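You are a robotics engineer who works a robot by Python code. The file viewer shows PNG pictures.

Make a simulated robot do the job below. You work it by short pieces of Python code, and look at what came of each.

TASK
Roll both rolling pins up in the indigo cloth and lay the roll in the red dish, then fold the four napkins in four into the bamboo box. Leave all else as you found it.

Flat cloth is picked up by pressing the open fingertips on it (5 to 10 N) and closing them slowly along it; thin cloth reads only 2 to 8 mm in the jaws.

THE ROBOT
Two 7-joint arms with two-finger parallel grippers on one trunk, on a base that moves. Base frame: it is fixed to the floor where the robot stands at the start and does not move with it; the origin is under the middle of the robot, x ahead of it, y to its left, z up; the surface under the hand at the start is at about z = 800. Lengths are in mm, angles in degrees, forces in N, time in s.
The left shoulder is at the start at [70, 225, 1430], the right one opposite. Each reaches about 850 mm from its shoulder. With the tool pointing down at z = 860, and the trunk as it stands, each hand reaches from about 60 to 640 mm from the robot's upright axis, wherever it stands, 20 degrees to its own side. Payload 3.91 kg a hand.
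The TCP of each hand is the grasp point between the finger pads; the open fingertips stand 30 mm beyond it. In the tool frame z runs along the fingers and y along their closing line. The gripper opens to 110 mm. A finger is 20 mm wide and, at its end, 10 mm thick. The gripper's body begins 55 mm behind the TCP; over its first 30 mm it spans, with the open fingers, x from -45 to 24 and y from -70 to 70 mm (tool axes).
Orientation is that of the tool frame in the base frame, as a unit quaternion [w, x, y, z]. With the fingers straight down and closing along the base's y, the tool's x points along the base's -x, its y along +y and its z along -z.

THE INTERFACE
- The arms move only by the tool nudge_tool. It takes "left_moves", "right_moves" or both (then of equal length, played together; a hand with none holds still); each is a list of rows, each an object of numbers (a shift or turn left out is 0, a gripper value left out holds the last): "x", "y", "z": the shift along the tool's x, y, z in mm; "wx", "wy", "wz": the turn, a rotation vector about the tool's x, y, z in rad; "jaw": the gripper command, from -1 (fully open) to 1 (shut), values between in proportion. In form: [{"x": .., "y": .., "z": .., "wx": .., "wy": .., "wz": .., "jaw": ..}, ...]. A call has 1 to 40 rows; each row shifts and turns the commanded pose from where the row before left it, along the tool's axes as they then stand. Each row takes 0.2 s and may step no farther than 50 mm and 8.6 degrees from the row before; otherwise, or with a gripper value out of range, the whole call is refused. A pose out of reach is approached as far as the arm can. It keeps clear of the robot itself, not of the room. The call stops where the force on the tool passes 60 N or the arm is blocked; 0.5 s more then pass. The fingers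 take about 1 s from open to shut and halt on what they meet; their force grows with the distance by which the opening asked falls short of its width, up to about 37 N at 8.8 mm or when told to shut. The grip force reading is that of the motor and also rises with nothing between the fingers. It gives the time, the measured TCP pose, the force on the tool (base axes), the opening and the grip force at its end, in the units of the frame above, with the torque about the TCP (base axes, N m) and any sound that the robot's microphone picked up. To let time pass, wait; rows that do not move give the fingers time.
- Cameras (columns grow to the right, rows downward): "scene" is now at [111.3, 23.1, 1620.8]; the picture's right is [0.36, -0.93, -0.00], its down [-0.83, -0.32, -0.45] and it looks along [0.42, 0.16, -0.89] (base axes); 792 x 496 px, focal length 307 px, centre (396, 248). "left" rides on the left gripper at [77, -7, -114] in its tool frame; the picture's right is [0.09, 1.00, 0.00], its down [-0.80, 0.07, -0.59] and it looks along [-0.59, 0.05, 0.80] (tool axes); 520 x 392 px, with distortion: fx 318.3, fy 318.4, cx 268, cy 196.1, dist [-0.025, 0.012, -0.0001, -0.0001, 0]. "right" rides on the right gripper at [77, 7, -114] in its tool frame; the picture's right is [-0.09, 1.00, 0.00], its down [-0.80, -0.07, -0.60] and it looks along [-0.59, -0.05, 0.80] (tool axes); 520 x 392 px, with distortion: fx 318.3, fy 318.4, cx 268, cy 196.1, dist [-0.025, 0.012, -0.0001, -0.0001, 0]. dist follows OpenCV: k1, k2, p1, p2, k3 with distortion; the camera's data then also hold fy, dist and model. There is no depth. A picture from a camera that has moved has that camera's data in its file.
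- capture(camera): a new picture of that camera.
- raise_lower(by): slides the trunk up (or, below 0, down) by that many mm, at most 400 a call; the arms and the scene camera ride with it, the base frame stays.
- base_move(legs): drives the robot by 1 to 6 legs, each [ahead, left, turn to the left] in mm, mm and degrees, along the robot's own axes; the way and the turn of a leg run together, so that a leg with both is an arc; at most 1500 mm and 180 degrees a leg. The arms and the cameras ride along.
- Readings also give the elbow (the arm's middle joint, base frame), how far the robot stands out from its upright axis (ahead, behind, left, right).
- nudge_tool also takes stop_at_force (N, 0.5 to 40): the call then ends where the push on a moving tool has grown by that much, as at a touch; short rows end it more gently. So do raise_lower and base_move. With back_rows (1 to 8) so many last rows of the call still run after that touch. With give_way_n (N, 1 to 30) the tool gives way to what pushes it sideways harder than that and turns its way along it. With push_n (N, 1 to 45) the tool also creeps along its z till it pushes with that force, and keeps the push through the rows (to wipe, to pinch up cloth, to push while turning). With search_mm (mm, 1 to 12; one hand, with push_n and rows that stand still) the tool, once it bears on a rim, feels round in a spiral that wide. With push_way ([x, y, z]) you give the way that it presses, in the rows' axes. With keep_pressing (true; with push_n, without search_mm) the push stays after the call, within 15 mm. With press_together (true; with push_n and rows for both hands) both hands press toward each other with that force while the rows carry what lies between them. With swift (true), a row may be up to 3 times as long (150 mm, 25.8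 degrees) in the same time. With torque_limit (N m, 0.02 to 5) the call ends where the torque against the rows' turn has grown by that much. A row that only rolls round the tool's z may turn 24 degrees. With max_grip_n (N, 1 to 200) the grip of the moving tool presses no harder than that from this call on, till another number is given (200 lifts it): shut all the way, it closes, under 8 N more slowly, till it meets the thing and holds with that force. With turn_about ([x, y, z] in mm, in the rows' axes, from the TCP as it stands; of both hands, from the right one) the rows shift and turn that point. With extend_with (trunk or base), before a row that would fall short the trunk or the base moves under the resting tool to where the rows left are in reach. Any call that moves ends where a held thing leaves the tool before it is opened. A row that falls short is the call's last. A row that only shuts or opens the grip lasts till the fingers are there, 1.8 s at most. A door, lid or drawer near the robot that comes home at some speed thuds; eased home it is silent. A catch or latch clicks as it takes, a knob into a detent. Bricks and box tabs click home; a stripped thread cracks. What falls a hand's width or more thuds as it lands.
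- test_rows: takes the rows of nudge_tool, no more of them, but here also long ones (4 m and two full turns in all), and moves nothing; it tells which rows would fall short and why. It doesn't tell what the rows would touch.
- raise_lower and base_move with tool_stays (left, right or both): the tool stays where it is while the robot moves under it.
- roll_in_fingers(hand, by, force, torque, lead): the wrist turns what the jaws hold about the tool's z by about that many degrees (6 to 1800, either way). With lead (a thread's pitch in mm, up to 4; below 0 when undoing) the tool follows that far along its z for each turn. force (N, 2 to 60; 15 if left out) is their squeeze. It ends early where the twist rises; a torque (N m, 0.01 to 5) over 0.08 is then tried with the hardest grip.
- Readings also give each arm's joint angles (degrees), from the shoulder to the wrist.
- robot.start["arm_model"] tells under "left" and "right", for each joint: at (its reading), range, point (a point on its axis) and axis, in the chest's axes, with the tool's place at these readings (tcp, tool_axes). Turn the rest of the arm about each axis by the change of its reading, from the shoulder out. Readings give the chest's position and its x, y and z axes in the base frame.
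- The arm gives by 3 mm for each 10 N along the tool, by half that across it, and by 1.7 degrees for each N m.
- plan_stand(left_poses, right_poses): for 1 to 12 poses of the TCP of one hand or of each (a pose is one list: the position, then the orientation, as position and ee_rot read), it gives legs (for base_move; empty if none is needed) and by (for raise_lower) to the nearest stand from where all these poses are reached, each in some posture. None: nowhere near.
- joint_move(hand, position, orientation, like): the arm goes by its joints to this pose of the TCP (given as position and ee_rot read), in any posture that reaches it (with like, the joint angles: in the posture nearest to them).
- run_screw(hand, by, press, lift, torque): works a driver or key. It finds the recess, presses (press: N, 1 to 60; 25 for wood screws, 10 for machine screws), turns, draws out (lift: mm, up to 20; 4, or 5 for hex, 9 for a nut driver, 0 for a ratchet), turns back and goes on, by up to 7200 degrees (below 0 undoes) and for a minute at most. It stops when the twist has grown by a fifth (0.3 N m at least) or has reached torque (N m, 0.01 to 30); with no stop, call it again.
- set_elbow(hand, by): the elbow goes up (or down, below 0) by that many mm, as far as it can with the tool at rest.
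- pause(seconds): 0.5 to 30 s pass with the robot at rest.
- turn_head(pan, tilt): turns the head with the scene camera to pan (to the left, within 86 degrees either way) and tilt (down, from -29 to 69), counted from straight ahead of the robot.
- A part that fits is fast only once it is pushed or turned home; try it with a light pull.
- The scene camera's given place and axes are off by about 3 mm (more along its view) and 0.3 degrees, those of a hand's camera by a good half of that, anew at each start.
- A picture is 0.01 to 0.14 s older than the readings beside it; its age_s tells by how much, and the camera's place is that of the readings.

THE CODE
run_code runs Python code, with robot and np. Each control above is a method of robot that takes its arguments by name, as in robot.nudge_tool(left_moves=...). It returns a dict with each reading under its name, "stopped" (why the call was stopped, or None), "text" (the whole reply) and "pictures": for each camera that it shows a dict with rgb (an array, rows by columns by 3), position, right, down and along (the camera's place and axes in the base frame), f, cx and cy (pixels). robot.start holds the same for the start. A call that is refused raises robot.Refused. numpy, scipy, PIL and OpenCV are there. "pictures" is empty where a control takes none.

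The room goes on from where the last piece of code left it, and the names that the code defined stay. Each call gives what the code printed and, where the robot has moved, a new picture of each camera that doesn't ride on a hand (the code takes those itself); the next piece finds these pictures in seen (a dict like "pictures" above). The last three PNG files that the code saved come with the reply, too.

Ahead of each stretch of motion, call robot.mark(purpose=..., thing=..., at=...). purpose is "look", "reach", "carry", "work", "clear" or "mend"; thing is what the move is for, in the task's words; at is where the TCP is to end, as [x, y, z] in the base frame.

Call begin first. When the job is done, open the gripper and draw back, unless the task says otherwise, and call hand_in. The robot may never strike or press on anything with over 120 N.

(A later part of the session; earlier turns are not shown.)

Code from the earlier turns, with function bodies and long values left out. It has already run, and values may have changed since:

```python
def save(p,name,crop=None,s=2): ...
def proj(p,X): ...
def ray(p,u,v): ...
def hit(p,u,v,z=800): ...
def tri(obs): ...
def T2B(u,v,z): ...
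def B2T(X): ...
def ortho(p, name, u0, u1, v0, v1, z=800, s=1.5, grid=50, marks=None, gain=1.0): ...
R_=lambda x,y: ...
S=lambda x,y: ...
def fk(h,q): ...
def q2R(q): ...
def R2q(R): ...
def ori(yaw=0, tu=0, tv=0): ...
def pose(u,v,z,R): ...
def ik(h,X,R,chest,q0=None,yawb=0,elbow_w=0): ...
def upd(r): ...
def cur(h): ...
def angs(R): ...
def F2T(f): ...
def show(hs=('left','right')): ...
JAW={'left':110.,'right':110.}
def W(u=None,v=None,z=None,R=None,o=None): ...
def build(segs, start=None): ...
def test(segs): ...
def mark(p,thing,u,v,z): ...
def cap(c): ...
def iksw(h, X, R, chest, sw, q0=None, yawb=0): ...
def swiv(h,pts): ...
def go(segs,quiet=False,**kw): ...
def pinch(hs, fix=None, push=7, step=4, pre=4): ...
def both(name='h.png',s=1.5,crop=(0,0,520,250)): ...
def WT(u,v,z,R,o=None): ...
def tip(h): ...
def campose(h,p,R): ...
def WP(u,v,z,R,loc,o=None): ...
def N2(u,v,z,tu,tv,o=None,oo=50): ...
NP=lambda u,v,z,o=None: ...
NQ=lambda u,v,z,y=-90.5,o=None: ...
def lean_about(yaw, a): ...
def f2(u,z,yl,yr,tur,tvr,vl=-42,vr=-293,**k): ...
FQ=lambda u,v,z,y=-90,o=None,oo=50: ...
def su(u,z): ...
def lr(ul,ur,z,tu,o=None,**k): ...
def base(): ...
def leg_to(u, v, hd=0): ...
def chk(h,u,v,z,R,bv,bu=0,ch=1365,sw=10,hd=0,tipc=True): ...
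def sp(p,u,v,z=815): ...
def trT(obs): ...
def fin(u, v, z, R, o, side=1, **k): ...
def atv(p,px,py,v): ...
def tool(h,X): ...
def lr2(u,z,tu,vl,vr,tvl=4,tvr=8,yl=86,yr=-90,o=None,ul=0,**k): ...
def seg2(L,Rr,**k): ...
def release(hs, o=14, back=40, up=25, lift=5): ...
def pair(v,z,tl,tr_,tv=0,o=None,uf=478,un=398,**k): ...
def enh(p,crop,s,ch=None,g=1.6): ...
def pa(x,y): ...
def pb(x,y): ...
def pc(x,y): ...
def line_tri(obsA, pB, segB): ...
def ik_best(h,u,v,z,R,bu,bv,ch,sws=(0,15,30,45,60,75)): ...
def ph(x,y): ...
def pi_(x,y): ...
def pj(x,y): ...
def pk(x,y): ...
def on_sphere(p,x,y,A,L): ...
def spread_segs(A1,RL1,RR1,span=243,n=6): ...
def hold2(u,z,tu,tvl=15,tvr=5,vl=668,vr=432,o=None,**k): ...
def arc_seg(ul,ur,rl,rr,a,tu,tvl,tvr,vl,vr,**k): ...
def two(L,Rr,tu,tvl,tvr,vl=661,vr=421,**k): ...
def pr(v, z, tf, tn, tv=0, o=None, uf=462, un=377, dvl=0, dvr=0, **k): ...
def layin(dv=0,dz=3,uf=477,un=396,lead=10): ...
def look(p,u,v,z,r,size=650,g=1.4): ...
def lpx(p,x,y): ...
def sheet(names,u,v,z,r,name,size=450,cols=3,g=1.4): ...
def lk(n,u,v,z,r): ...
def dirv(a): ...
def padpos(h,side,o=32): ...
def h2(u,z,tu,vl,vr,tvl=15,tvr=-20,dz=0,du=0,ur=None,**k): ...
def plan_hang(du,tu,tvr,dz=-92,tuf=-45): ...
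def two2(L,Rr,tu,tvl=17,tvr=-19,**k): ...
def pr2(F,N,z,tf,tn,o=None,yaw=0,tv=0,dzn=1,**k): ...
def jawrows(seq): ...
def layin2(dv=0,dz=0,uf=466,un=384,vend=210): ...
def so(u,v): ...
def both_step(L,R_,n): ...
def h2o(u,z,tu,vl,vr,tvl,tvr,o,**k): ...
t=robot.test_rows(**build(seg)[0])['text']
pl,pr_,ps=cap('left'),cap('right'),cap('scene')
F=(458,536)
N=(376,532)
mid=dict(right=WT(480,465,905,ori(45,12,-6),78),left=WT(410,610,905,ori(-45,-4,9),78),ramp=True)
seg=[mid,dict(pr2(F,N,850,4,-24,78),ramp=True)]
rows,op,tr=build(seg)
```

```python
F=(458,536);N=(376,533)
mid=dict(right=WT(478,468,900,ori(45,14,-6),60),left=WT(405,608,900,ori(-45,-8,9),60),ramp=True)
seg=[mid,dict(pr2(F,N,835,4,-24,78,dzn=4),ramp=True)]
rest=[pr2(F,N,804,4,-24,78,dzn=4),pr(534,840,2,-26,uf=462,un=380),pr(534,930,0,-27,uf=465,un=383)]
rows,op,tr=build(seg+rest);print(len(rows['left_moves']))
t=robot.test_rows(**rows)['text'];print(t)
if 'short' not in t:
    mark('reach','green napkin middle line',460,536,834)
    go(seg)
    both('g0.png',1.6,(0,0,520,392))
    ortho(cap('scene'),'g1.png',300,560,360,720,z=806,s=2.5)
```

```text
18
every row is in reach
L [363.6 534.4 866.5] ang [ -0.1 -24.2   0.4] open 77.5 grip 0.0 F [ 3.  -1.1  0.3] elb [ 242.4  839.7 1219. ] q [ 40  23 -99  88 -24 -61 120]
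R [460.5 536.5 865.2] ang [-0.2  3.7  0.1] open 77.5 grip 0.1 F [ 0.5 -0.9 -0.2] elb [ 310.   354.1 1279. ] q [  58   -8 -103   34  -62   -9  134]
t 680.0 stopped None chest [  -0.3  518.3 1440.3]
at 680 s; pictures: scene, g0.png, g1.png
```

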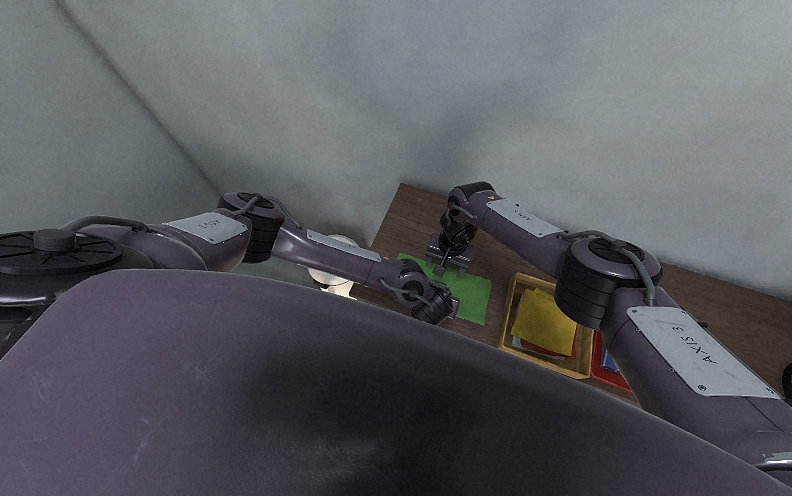

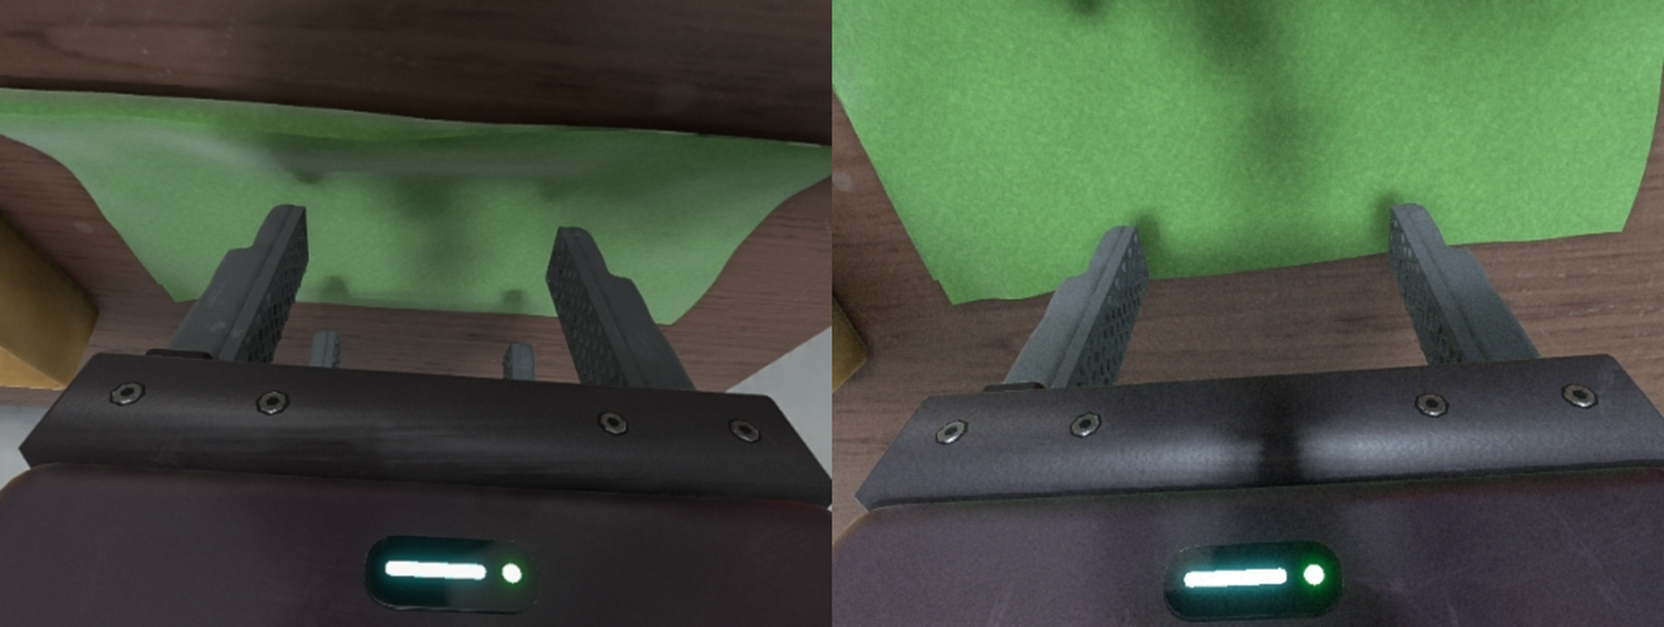

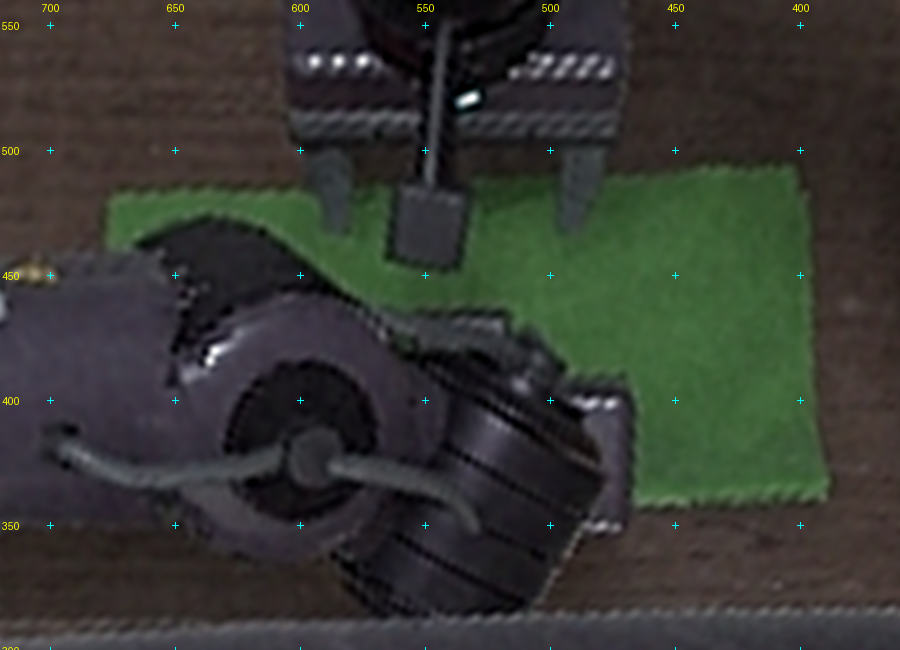

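```python
F=(457,535.5);N=(376,533)
go([pr2(F,N,812,4,-24,78,dzn=4,s=14),pr2(F,N,804,4,-24,78,dzn=4,s=6)])
r=upd(robot.nudge_tool(left_moves=jawrows([78,78,78,74,70,66,62,58]),right_moves=jawrows([78,78,78,74,70,66,62,58]),push_n=10))
JAW['left']=JAW['right']=58
show();print(tip('left'),tip('right'))
both('g0.png',1.6,(0,0,520,392))
```

```text
L [363.9 532.6 834.9] ang [ -0.3 -23.9   0. ] open 77.5 grip 0.1 F [ 1.  -0.8  2.5] elb [ 241.8  823.6 1213. ] q [  39   19 -102   81  -20  -57  118]
R [459.4 536.1 834.4] ang [-0.1  4.1 -0.2] open 77.5 grip 0.1 F [ 1.7 -0.1 -0.1] elb [ 256.4  348.8 1216. ] q [ 38  -8 -49  29 -48 -53  86]
t 682.8 stopped None chest [  -0.8  518.3 1440.4]
L [366.6 531.6 832.7] ang [ -0.3 -24.1   0.1] open 57.8 grip 1.2 F [ 0.6 -0.5  9.4] elb [ 242.3  820.5 1212. ] q [  39   19 -102   79  -20  -57  117]
R [459.8 536.4 832.2] ang [0.4 3.5 0.1] open 57.8 grip 0.5 F [ 0.2  0.4 11.7] elb [ 257.1  352.8 1218. ] q [ 38  -9 -50  27 -46 -52  84]
t 685.1 stopped None chest [  -4.   517.9 1440.6]
[378.9 531.5 805.3] [458.  536.4 802.3]
at 685 s; pictures: scene, g0.png
```

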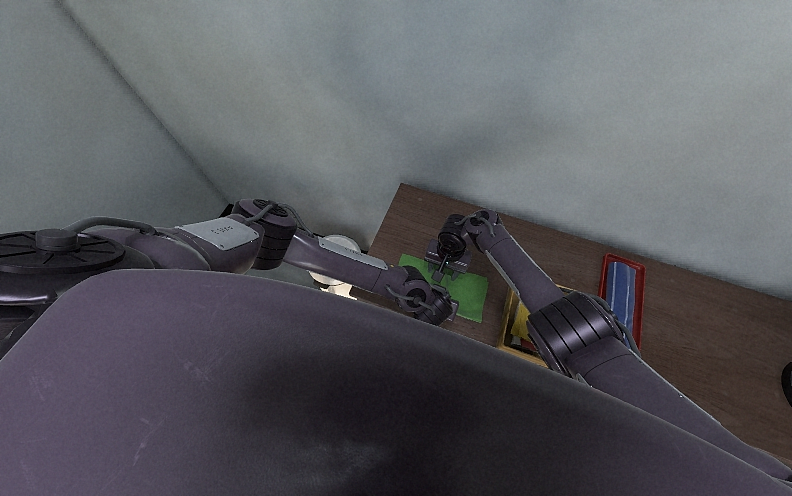

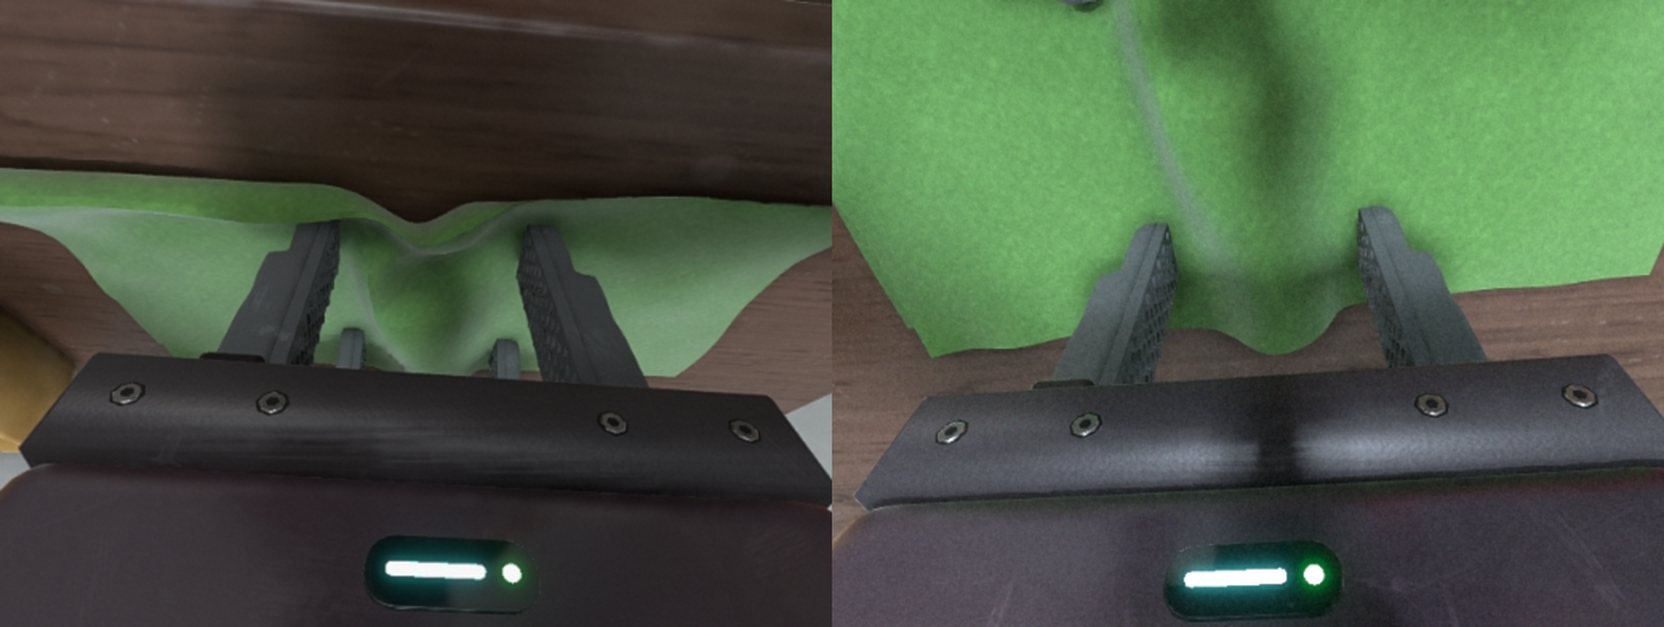

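```python
pinch(['left','right'],push=9,step=5,pre=1)
print(tip('left'),tip('right'))
both('g0.png',1.6,(0,0,520,392))
ortho(cap('scene'),'g1.png',300,560,360,720,z=806,s=2.5)
```

```text
[]
L [368.2 532.4 832.9] ang [  0.3 -24.4  -0.2] open 6.6 grip 8.8 F [ 1.8 -1.1 10.5] elb [ 241.3  820.6 1211. ] q [  38   19 -101   79  -19  -57  117]
R [459.7 536.7 832.2] ang [0.4 3.7 0.1] open 3.0 grip 36.3 F [-0.6  0.3  9.1] elb [ 257.1  352.8 1218. ] q [ 38  -9 -50  27 -46 -53  84]
t 693.2 stopped None chest [  -3.2  518.2 1440.5]
[380.6 532.5 805.6] [457.8 536.7 802.3]
at 693 s; pictures: scene, g0.png, g1.png
```

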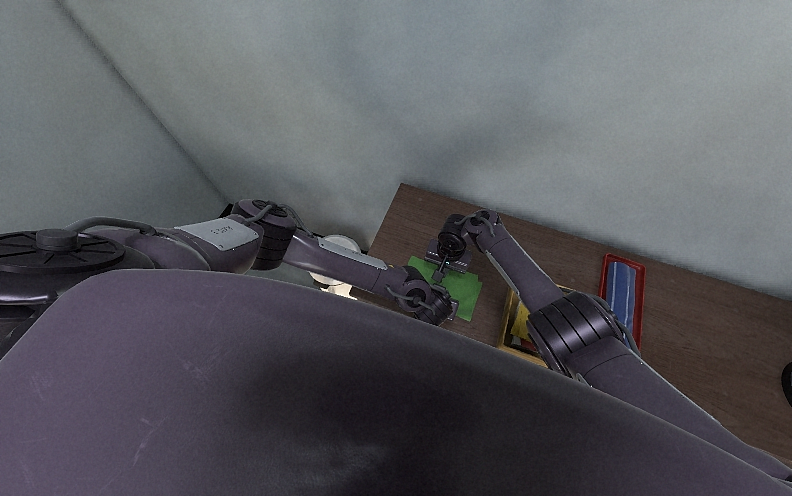

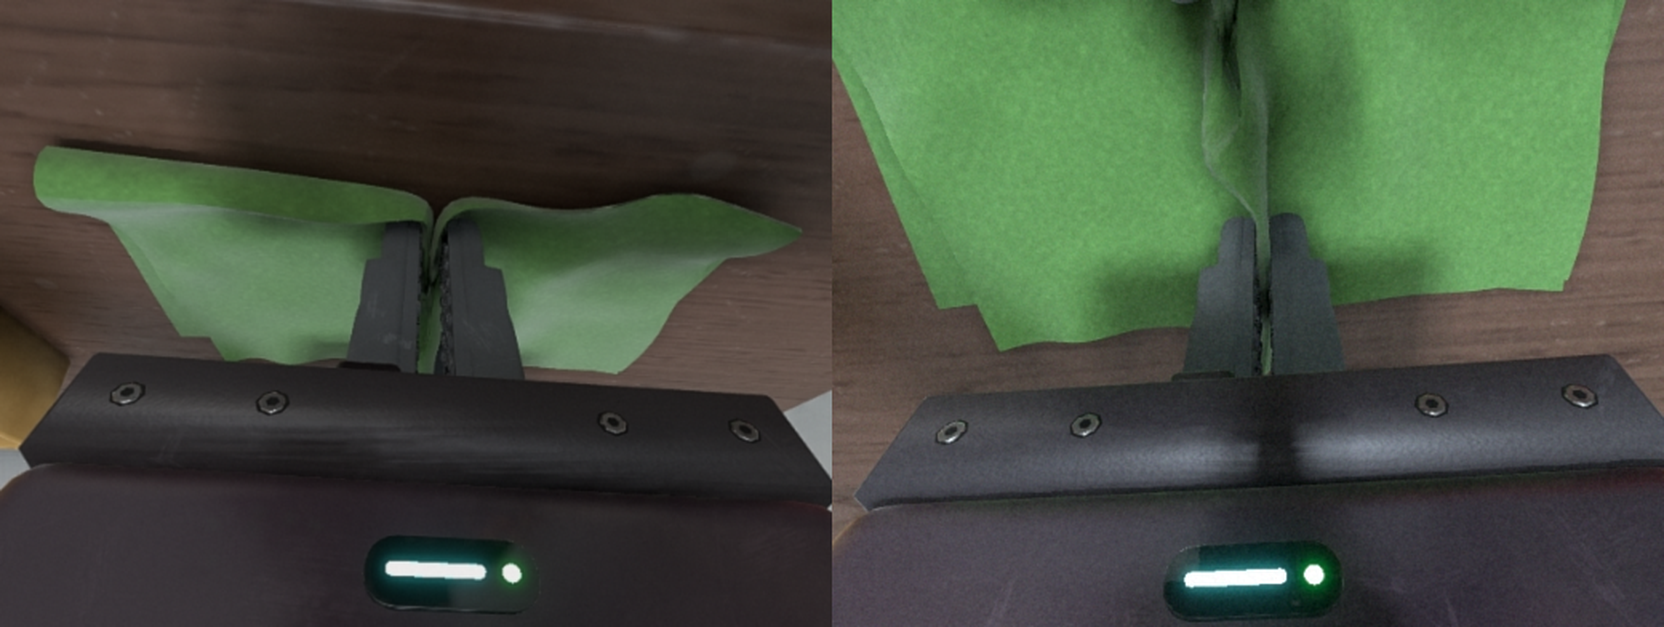

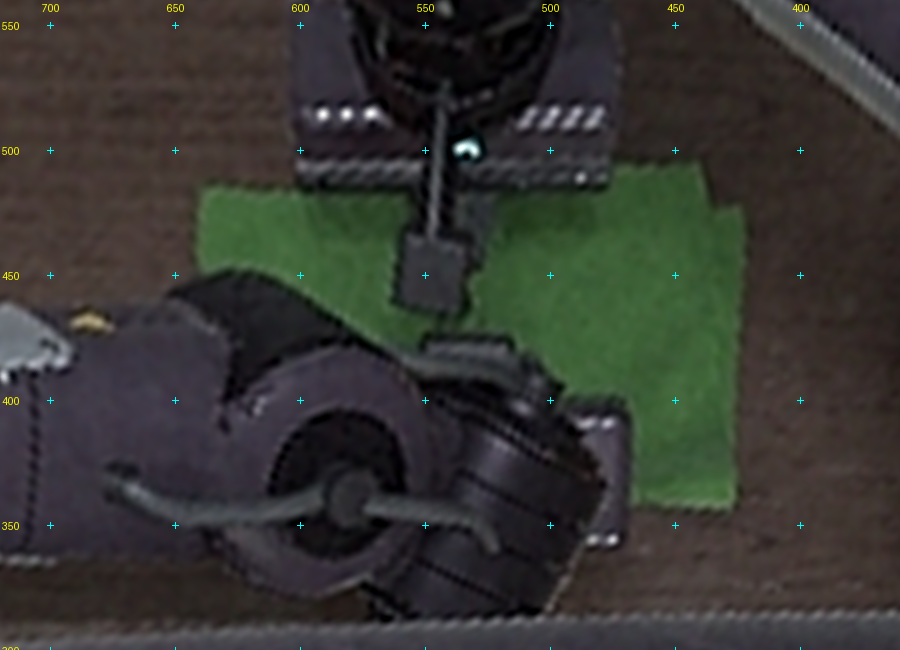

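```python
mark('work','fold green napkin in four',465,535,960)
seg=[pr(535,806.5,4,-24,0,0,uf=458,un=380,dvl=-2.5,dvr=1.5,n=2),pr(535,840,3,-25,0,0,uf=460,un=380,dvl=-2,dvr=1,s=12)]
t=robot.test_rows(**build(seg+[pr(535,885,1,-26,uf=463,un=382),pr(535,930,0,-27,uf=465,un=383)])[0])['text'];print(t)
go(seg)
both('g0.png',1.6,(0,0,520,392))
ortho(cap('scene'),'g1.png',300,560,360,720,z=806,s=2.5)
```

```text
every row is in reach
L [366.9 533.5 864.7] ang [ -0.2 -24.6  -0.1] open 2.6 grip 36.8 F [ 2.  -0.8  0.6] elb [ 239.1  838.2 1216. ] q [ 38  22 -98  87 -23 -61 117]
R [460.1 534.3 866.2] ang [-0.1  3.3 -0.2] open 3.0 grip 36.7 F [ 0.7  1.3 -2.1] elb [ 250.   328.6 1207. ] q [ 36  -4 -47  40 -56 -59  93]
t 695.0 stopped None chest [  -0.7  518.2 1440.4]
at 695 s; pictures: scene, g0.png, g1.png
```

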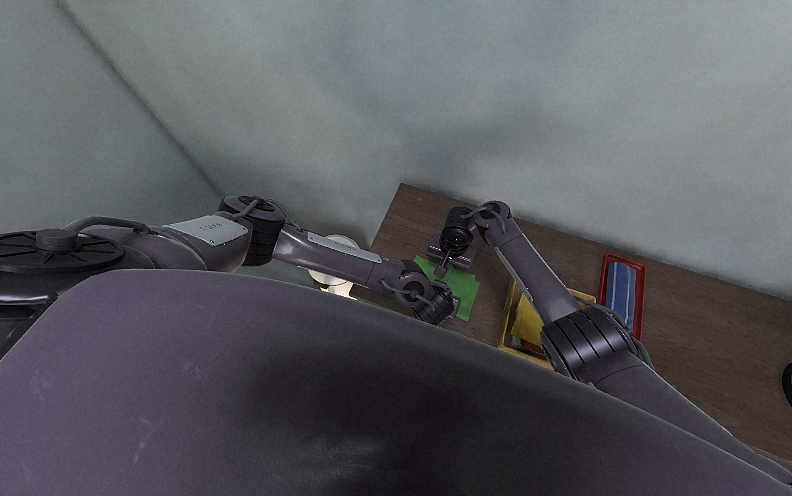

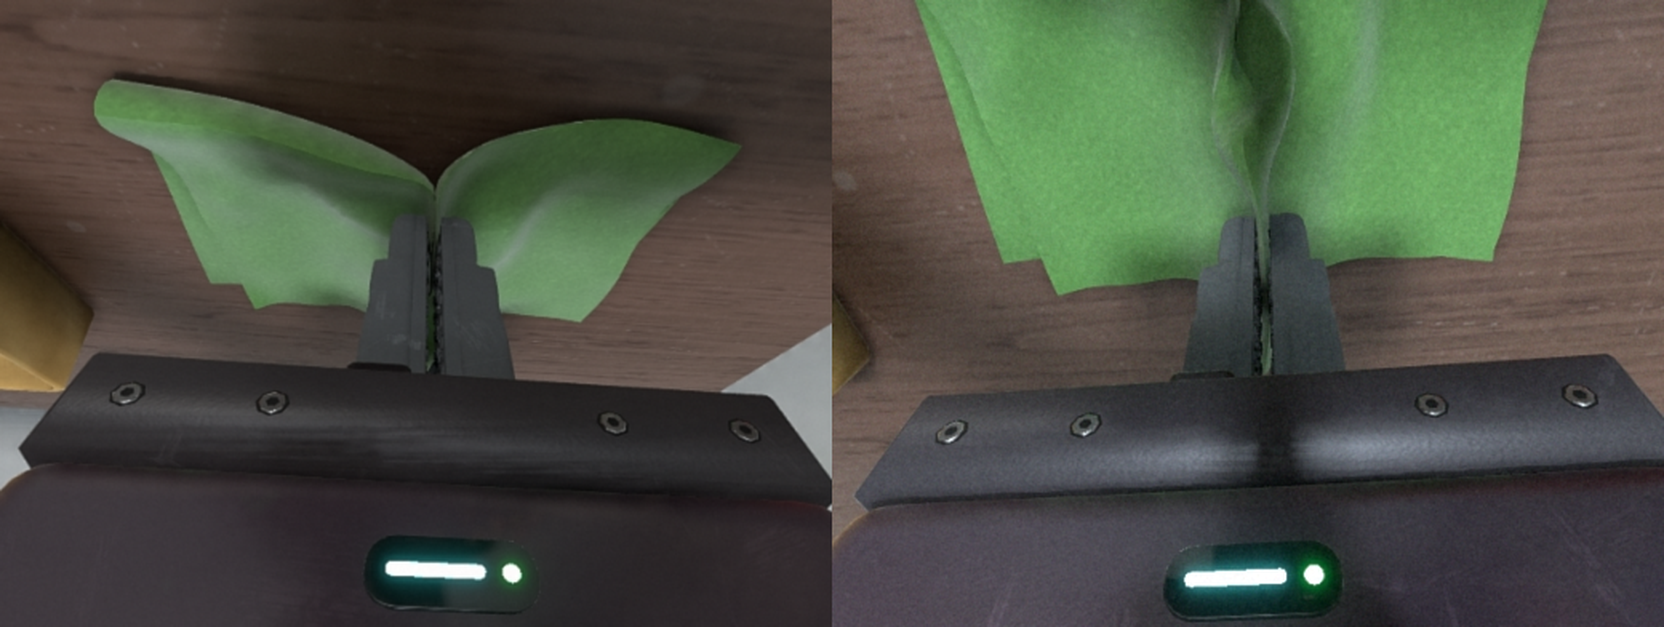

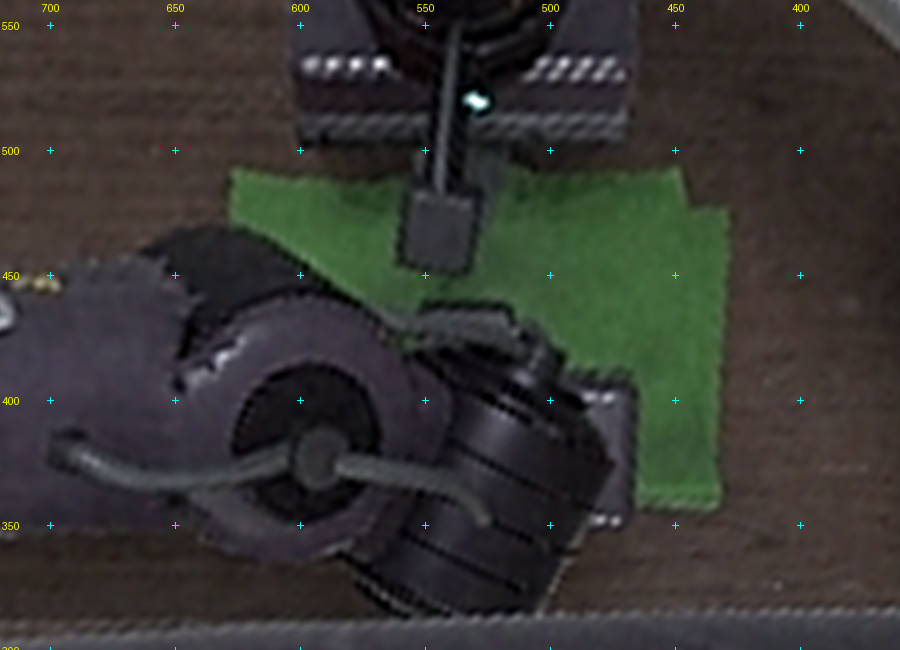

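```python
seg=[pr(535,885,1,-26,0,uf=463,un=382,dvl=-1.5,dvr=1,s=20),pr(535,940,0,-27,0,uf=465,un=383,dvl=-1,dvr=1,s=20)]
t=robot.test_rows(**build(seg)[0])['text'];print(t)
go(seg)
both('g0.png',1.6,(0,0,520,392))
print(base(), leg_to(-7,290,0))
```

```text
every row is in reach
L [369.1 534.4 966.9] ang [ -0.4 -27.1   0.3] open 2.6 grip 36.5 F [ 2.2 -1.6  0.2] elb [ 212.1  865.  1210. ] q [ 32  28 -79 105 -41 -75 120]
R [465.4 535.9 969.4] ang [-0.2  0.2  0.1] open 3.0 grip 36.5 F [-1.7  0.1 -1.2] elb [ 233.6  339.4 1196. ] q [ 31  -7 -27  58 -84 -82 111]
t 696.6 stopped None chest [  -1.4  518.6 1440.1]
(np.float64(-5.694553150168448), np.float64(519.7086318933137), np.float64(0.29999999999999716)) [-1.9068196593826758, -229.70468944183241, -0.29999999999999716]
at 698 s; pictures: scene, g0.png
```

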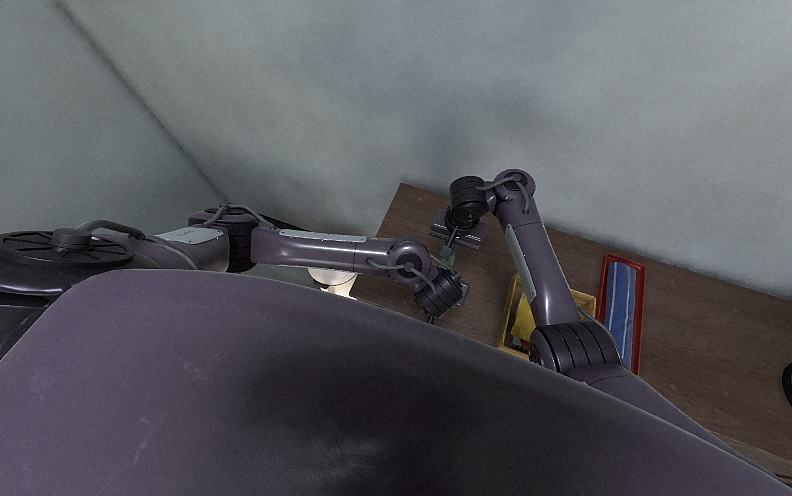

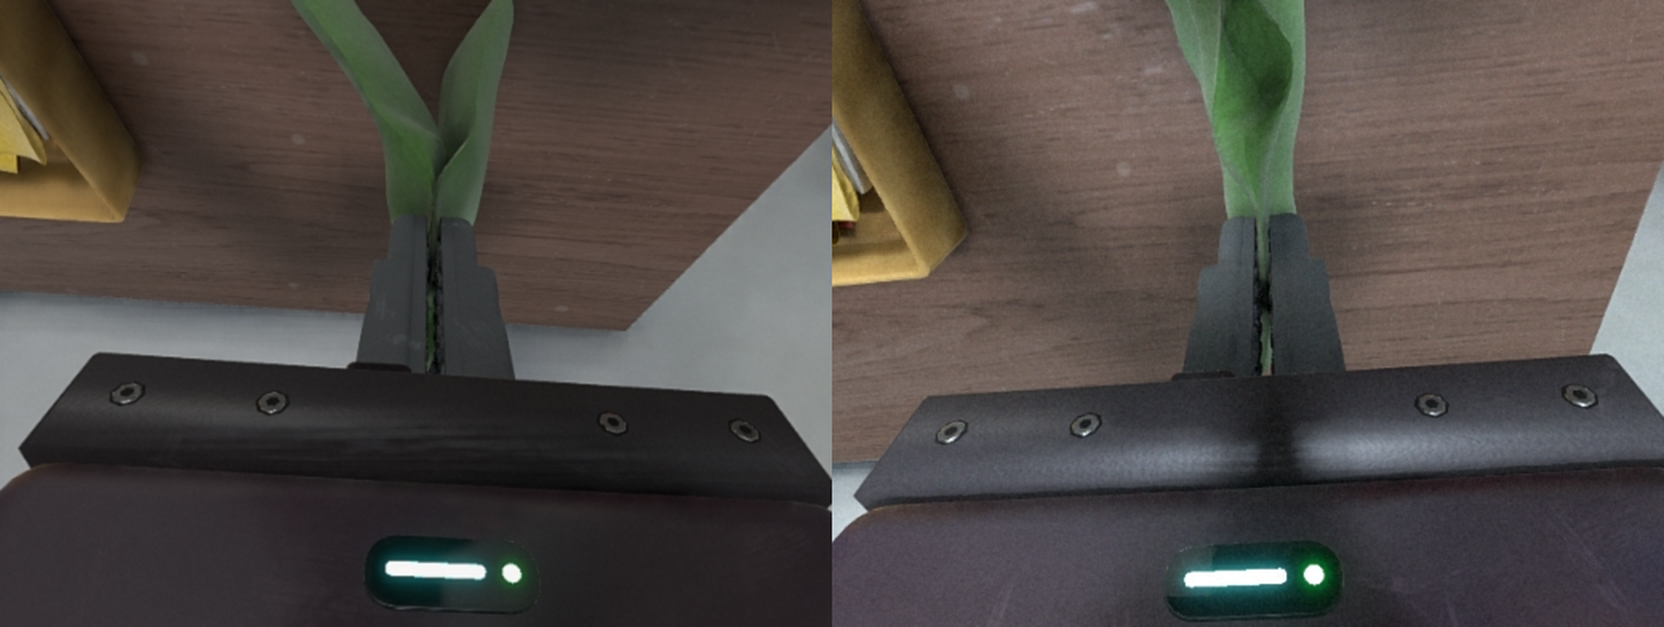

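```python
def rel_path(dv=0,dz=9,uf=466,un=384):
    k=dict(uf=uf,un=un)
    return [pr(209+dv,838+dz,0,-27,-12,22,n=3,**k),pr(194+dv,847+dz,0,-27,-12,22,n=2,**k),pr(178+dv,866+dz,0,-27,-10,22,n=2,**k),pr(185+dv,915,0,-27,-5,22,dvl=13,dvr=-13,**k)]
for bv in(298,290):
    dv=519.7-bv
    seg=[pr(305+dv,928,0,-27,0,uf=465,un=383)]+layin2(dv=dv,dz=8)+rel_path(dv)
    rows,op,tr=build(seg);print(bv,len(rows['left_moves']),robot.test_rows(**rows)['text'])
ortho(cap('scene'),'g1.png',300,560,0,380,z=828,s=2.5)
```

```text
298 23 every row is in reach
290 23 every row is in reach
at 698 s; pictures: scene, g1.png
```

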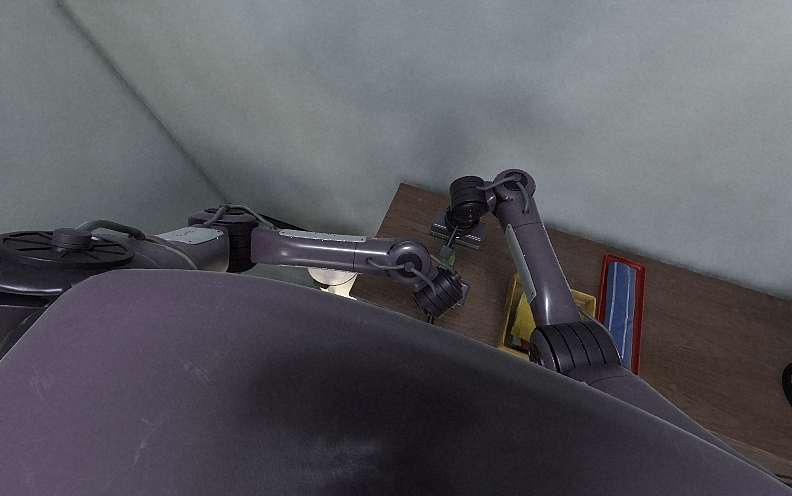

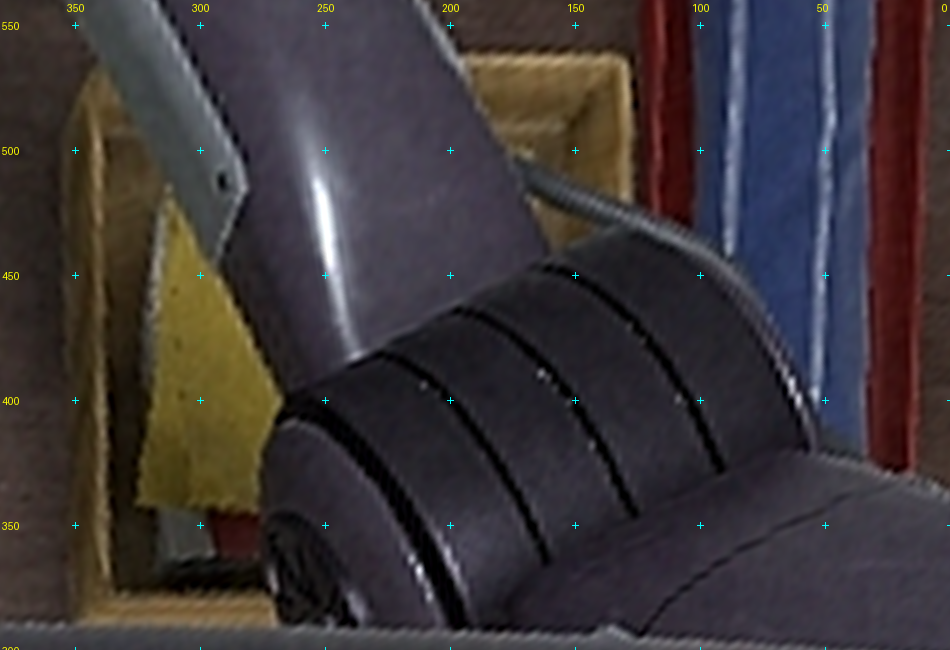

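```python
mark('carry','green napkin to the bamboo box',461,204,873)
go([pr(526,928,0,-27,0,uf=463,un=381,dvl=-0.5,dvr=0.5)],quiet=True)
r=upd(robot.base_move(legs=[leg_to(-7,298,0)]))
show();print(base(),tip('left'),tip('right'))
both('g0.png',1.6,(0,0,520,392))
enh(cap('scene'),(340,200,540,380),5).save('g1.png')
```

```text
L [365.7 300.8 955.8] ang [ -0.2 -27.1  -0.1] open 2.6 grip 37.0 F [ 3.6 -0.6  0.1] elb [ 219.6  634.7 1210. ] q [ 34  26 -82 102 -38 -74 120]
R [461.9 301.8 957.9] ang [-0.1 -0.1 -0.2] open 3.0 grip 37.4 F [-1.8 -0.  -1.1] elb [ 219.5  107.6 1188. ] q [ 29  -5 -27  61 -78 -81 105]
t 701.8 stopped None chest [  -2.8  295.4 1440.2]
(np.float64(-9.713632790010646), np.float64(300.11640298061155), np.float64(-0.3000000000000025)) [379.4 300.8 929.1] [462.  301.9 927.9]
at 702 s; pictures: scene, g0.png, g1.png
```

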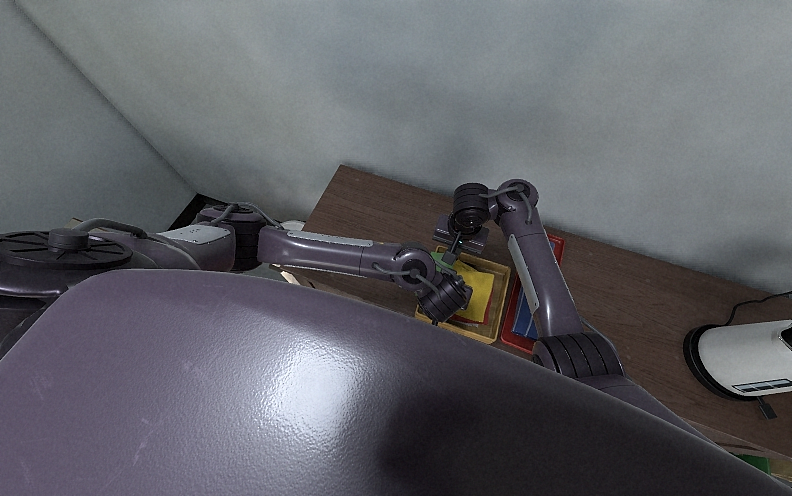

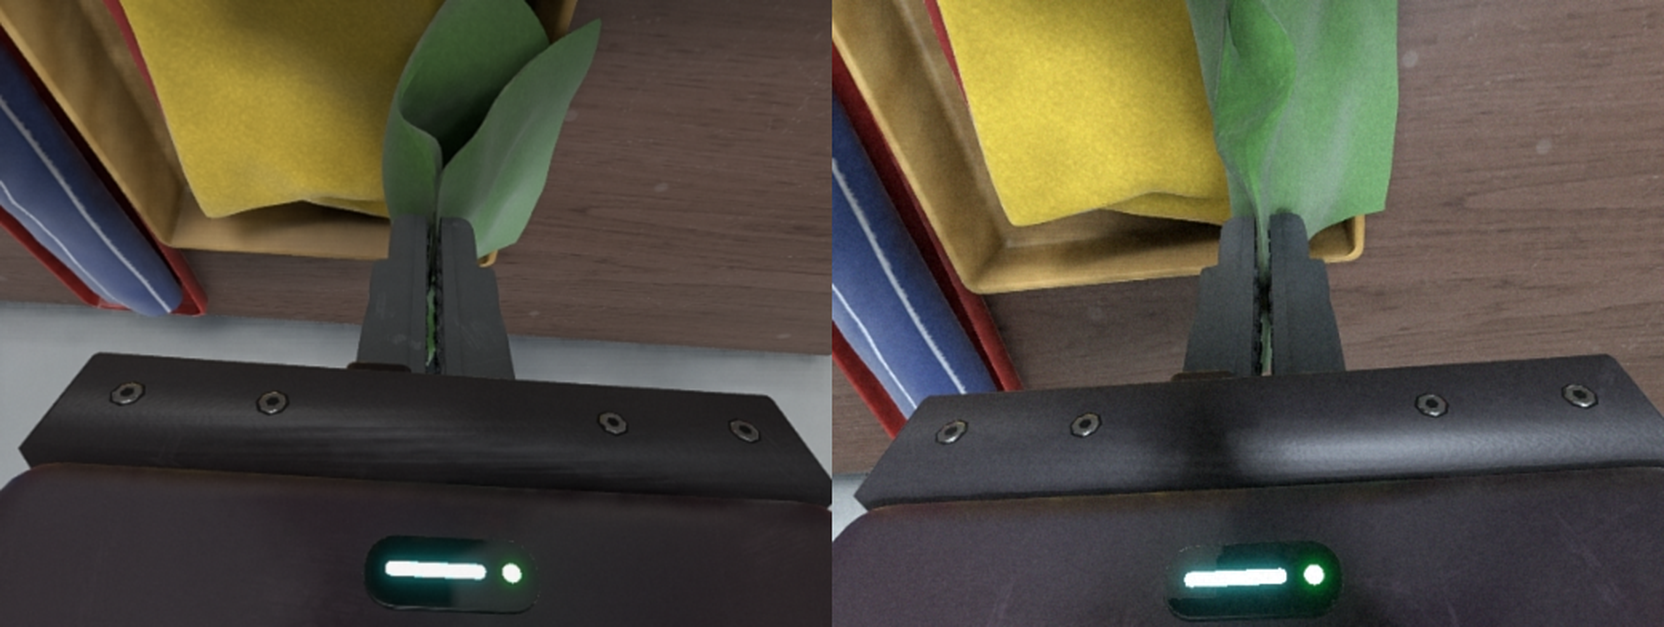

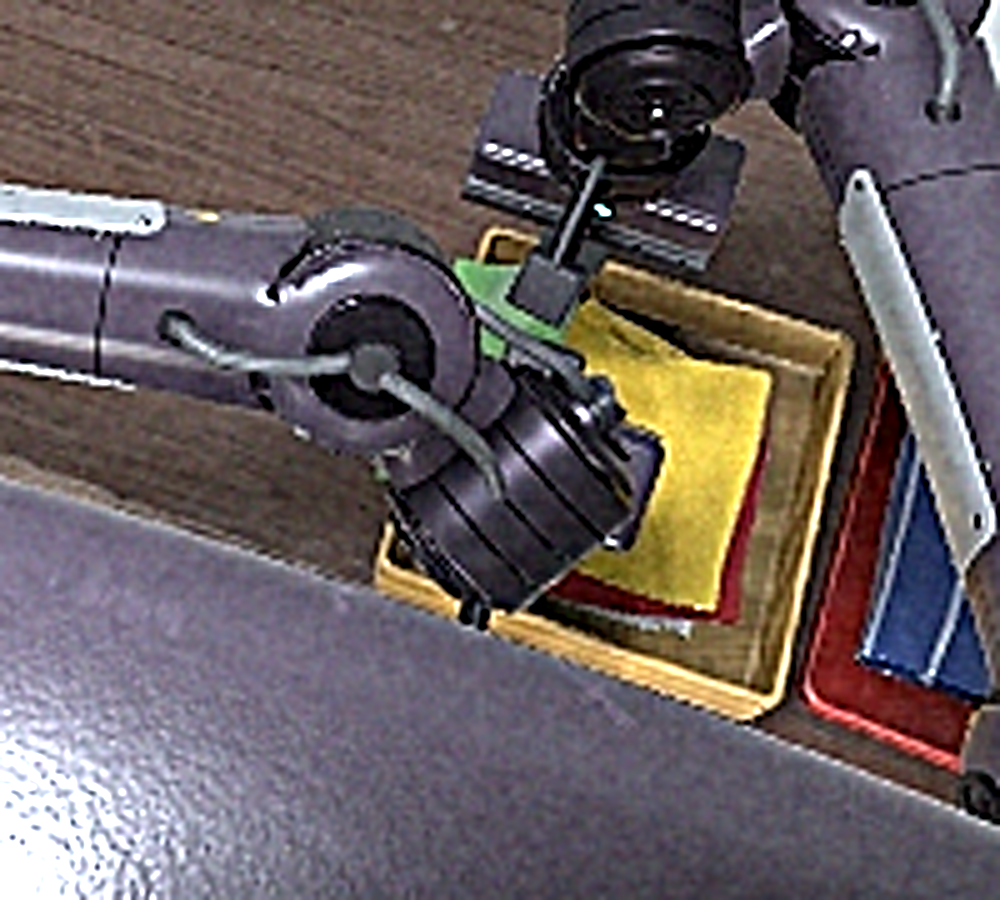

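```python
seg=layin2(dz=6,uf=461,un=379,vend=209)
t=robot.test_rows(**build(seg+rel_path(0,6,461,379))[0])['text'];print(t)
if 'short' not in t:
    go(seg)
    print(tip('left'),tip('right'))
    both('g0.png',1.6,(0,0,520,392))
    enh(cap('scene'),(380,200,560,380),5).save('g1.png')
```

```text
every row is in reach
L [365.  204.1 868.9] ang [ -0.1 -27.3 -12.9] open 2.6 grip 36.8 F [3.6 0.5 1. ] elb [ 227.5  480.3 1192. ] q [ 34  -4 -92  63 -28 -76 116]
R [460.7 204.1 871.2] ang [ -0.2   0.1 -11.7] open 3.0 grip 36.8 F [-1.2 -0.4 -0.3] elb [ 181.3   23.7 1169. ] q [ 20  11 -26  62 -60 -56  79]
t 706.0 stopped None chest [  -3.   294.9 1440.3]
[378.5 210.1 842.8] [460.7 210.2 841.8]
at 706 s; pictures: scene, g0.png, g1.png
```

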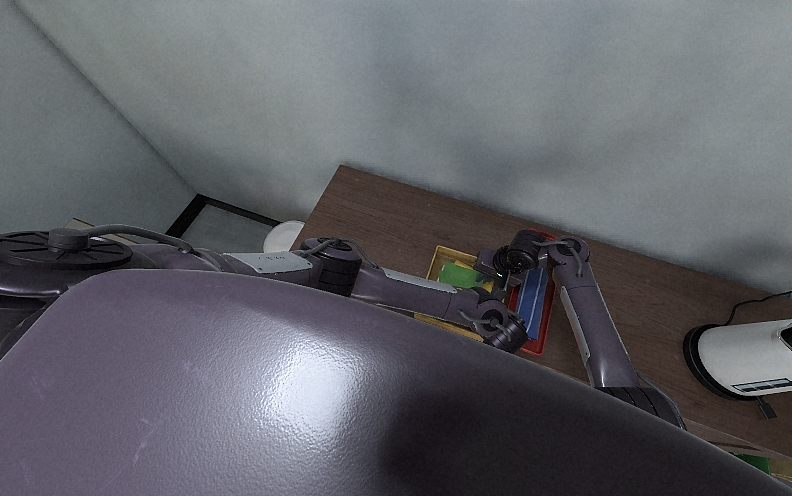

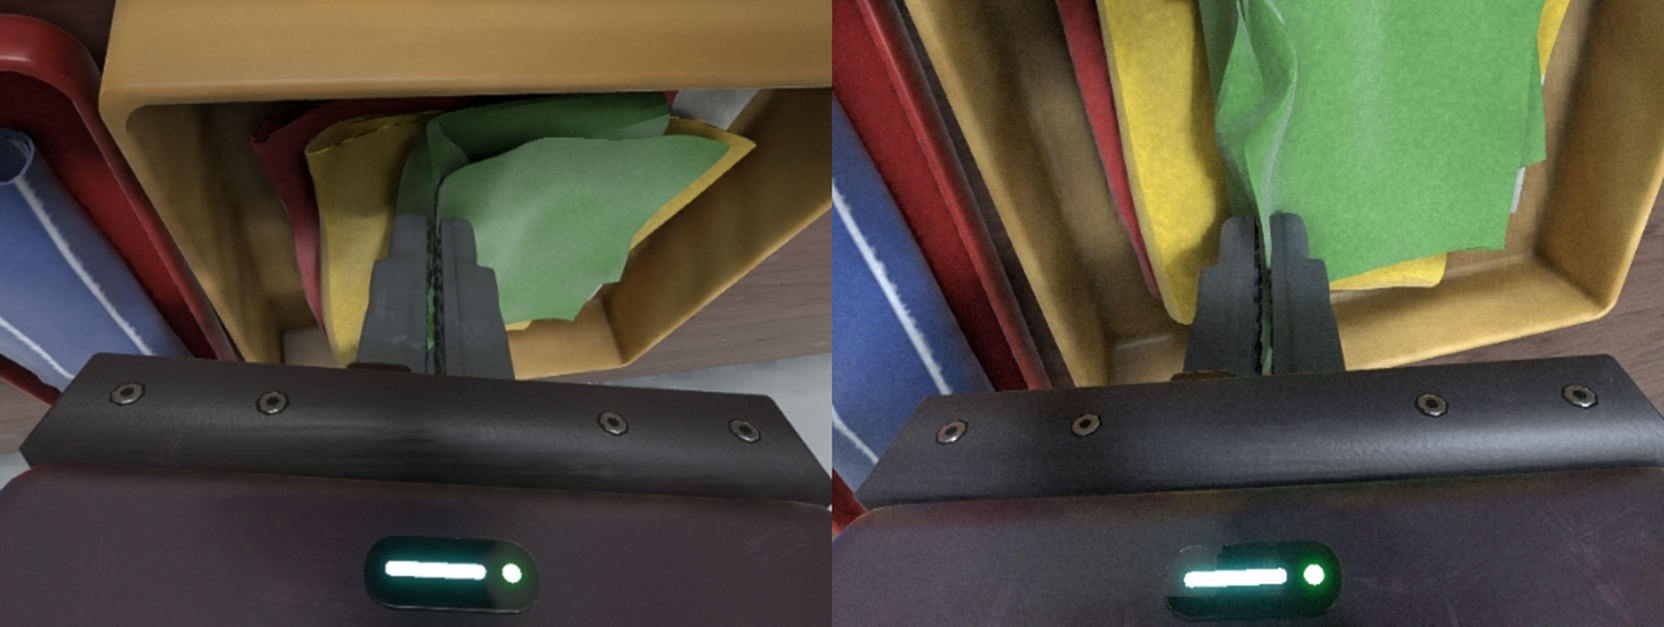

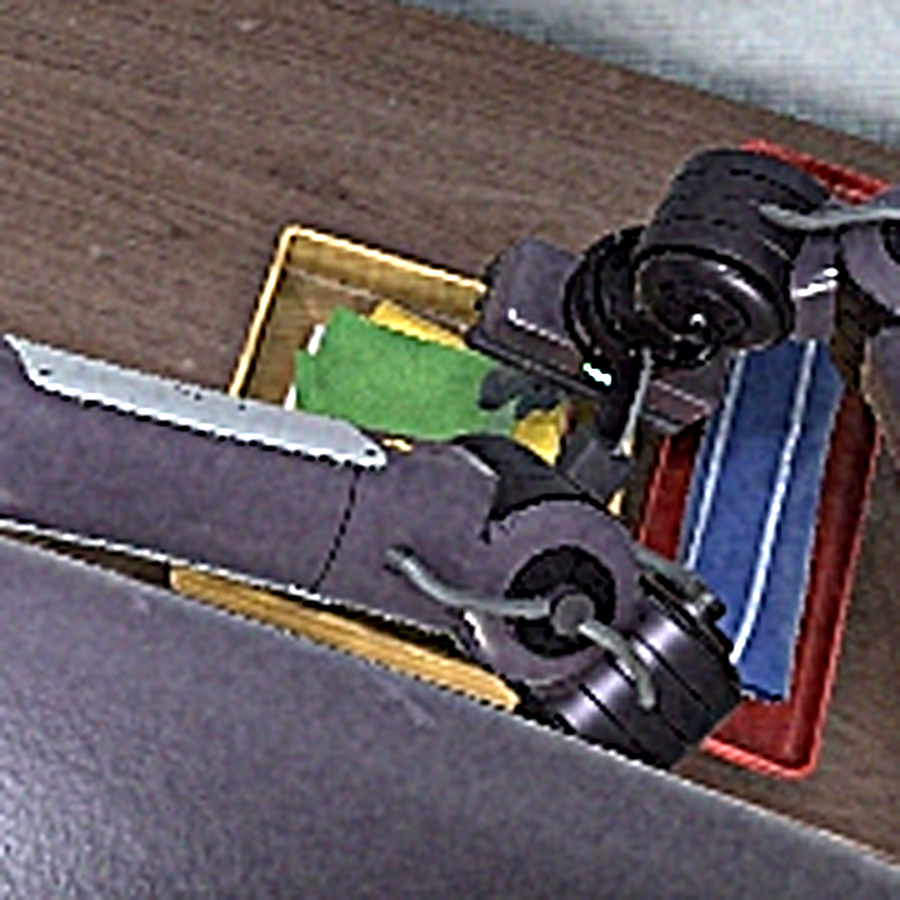

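```python
mark('clear','green napkin',461,170,945)
seg=rel_path(0,6,461,379)
go(seg)
both('g0.png',1.6,(0,0,520,392))
enh(cap('scene'),(380,200,560,380),5).save('g1.png')
```

```text
L [365.3 195.7 942.9] ang [  0.3 -26.9  -5.3] open 21.4 grip 0.0 F [ 2.3 -0.2  1.3] elb [ 225.5  517.1 1187. ] q [ 32   3 -82  81 -37 -82 118]
R [460.8 168.5 944.7] ang [ 0.3  0.  -5.2] open 22.1 grip 0.0 F [ 0.8 -2.   0.2] elb [ 163.2   73.3 1158. ] q [ 16   0  -1  74 -82 -85  83]
t 708.5 stopped None chest [  -3.3  295.1 1440. ]
at 709 s; pictures: scene, g0.png, g1.png
```

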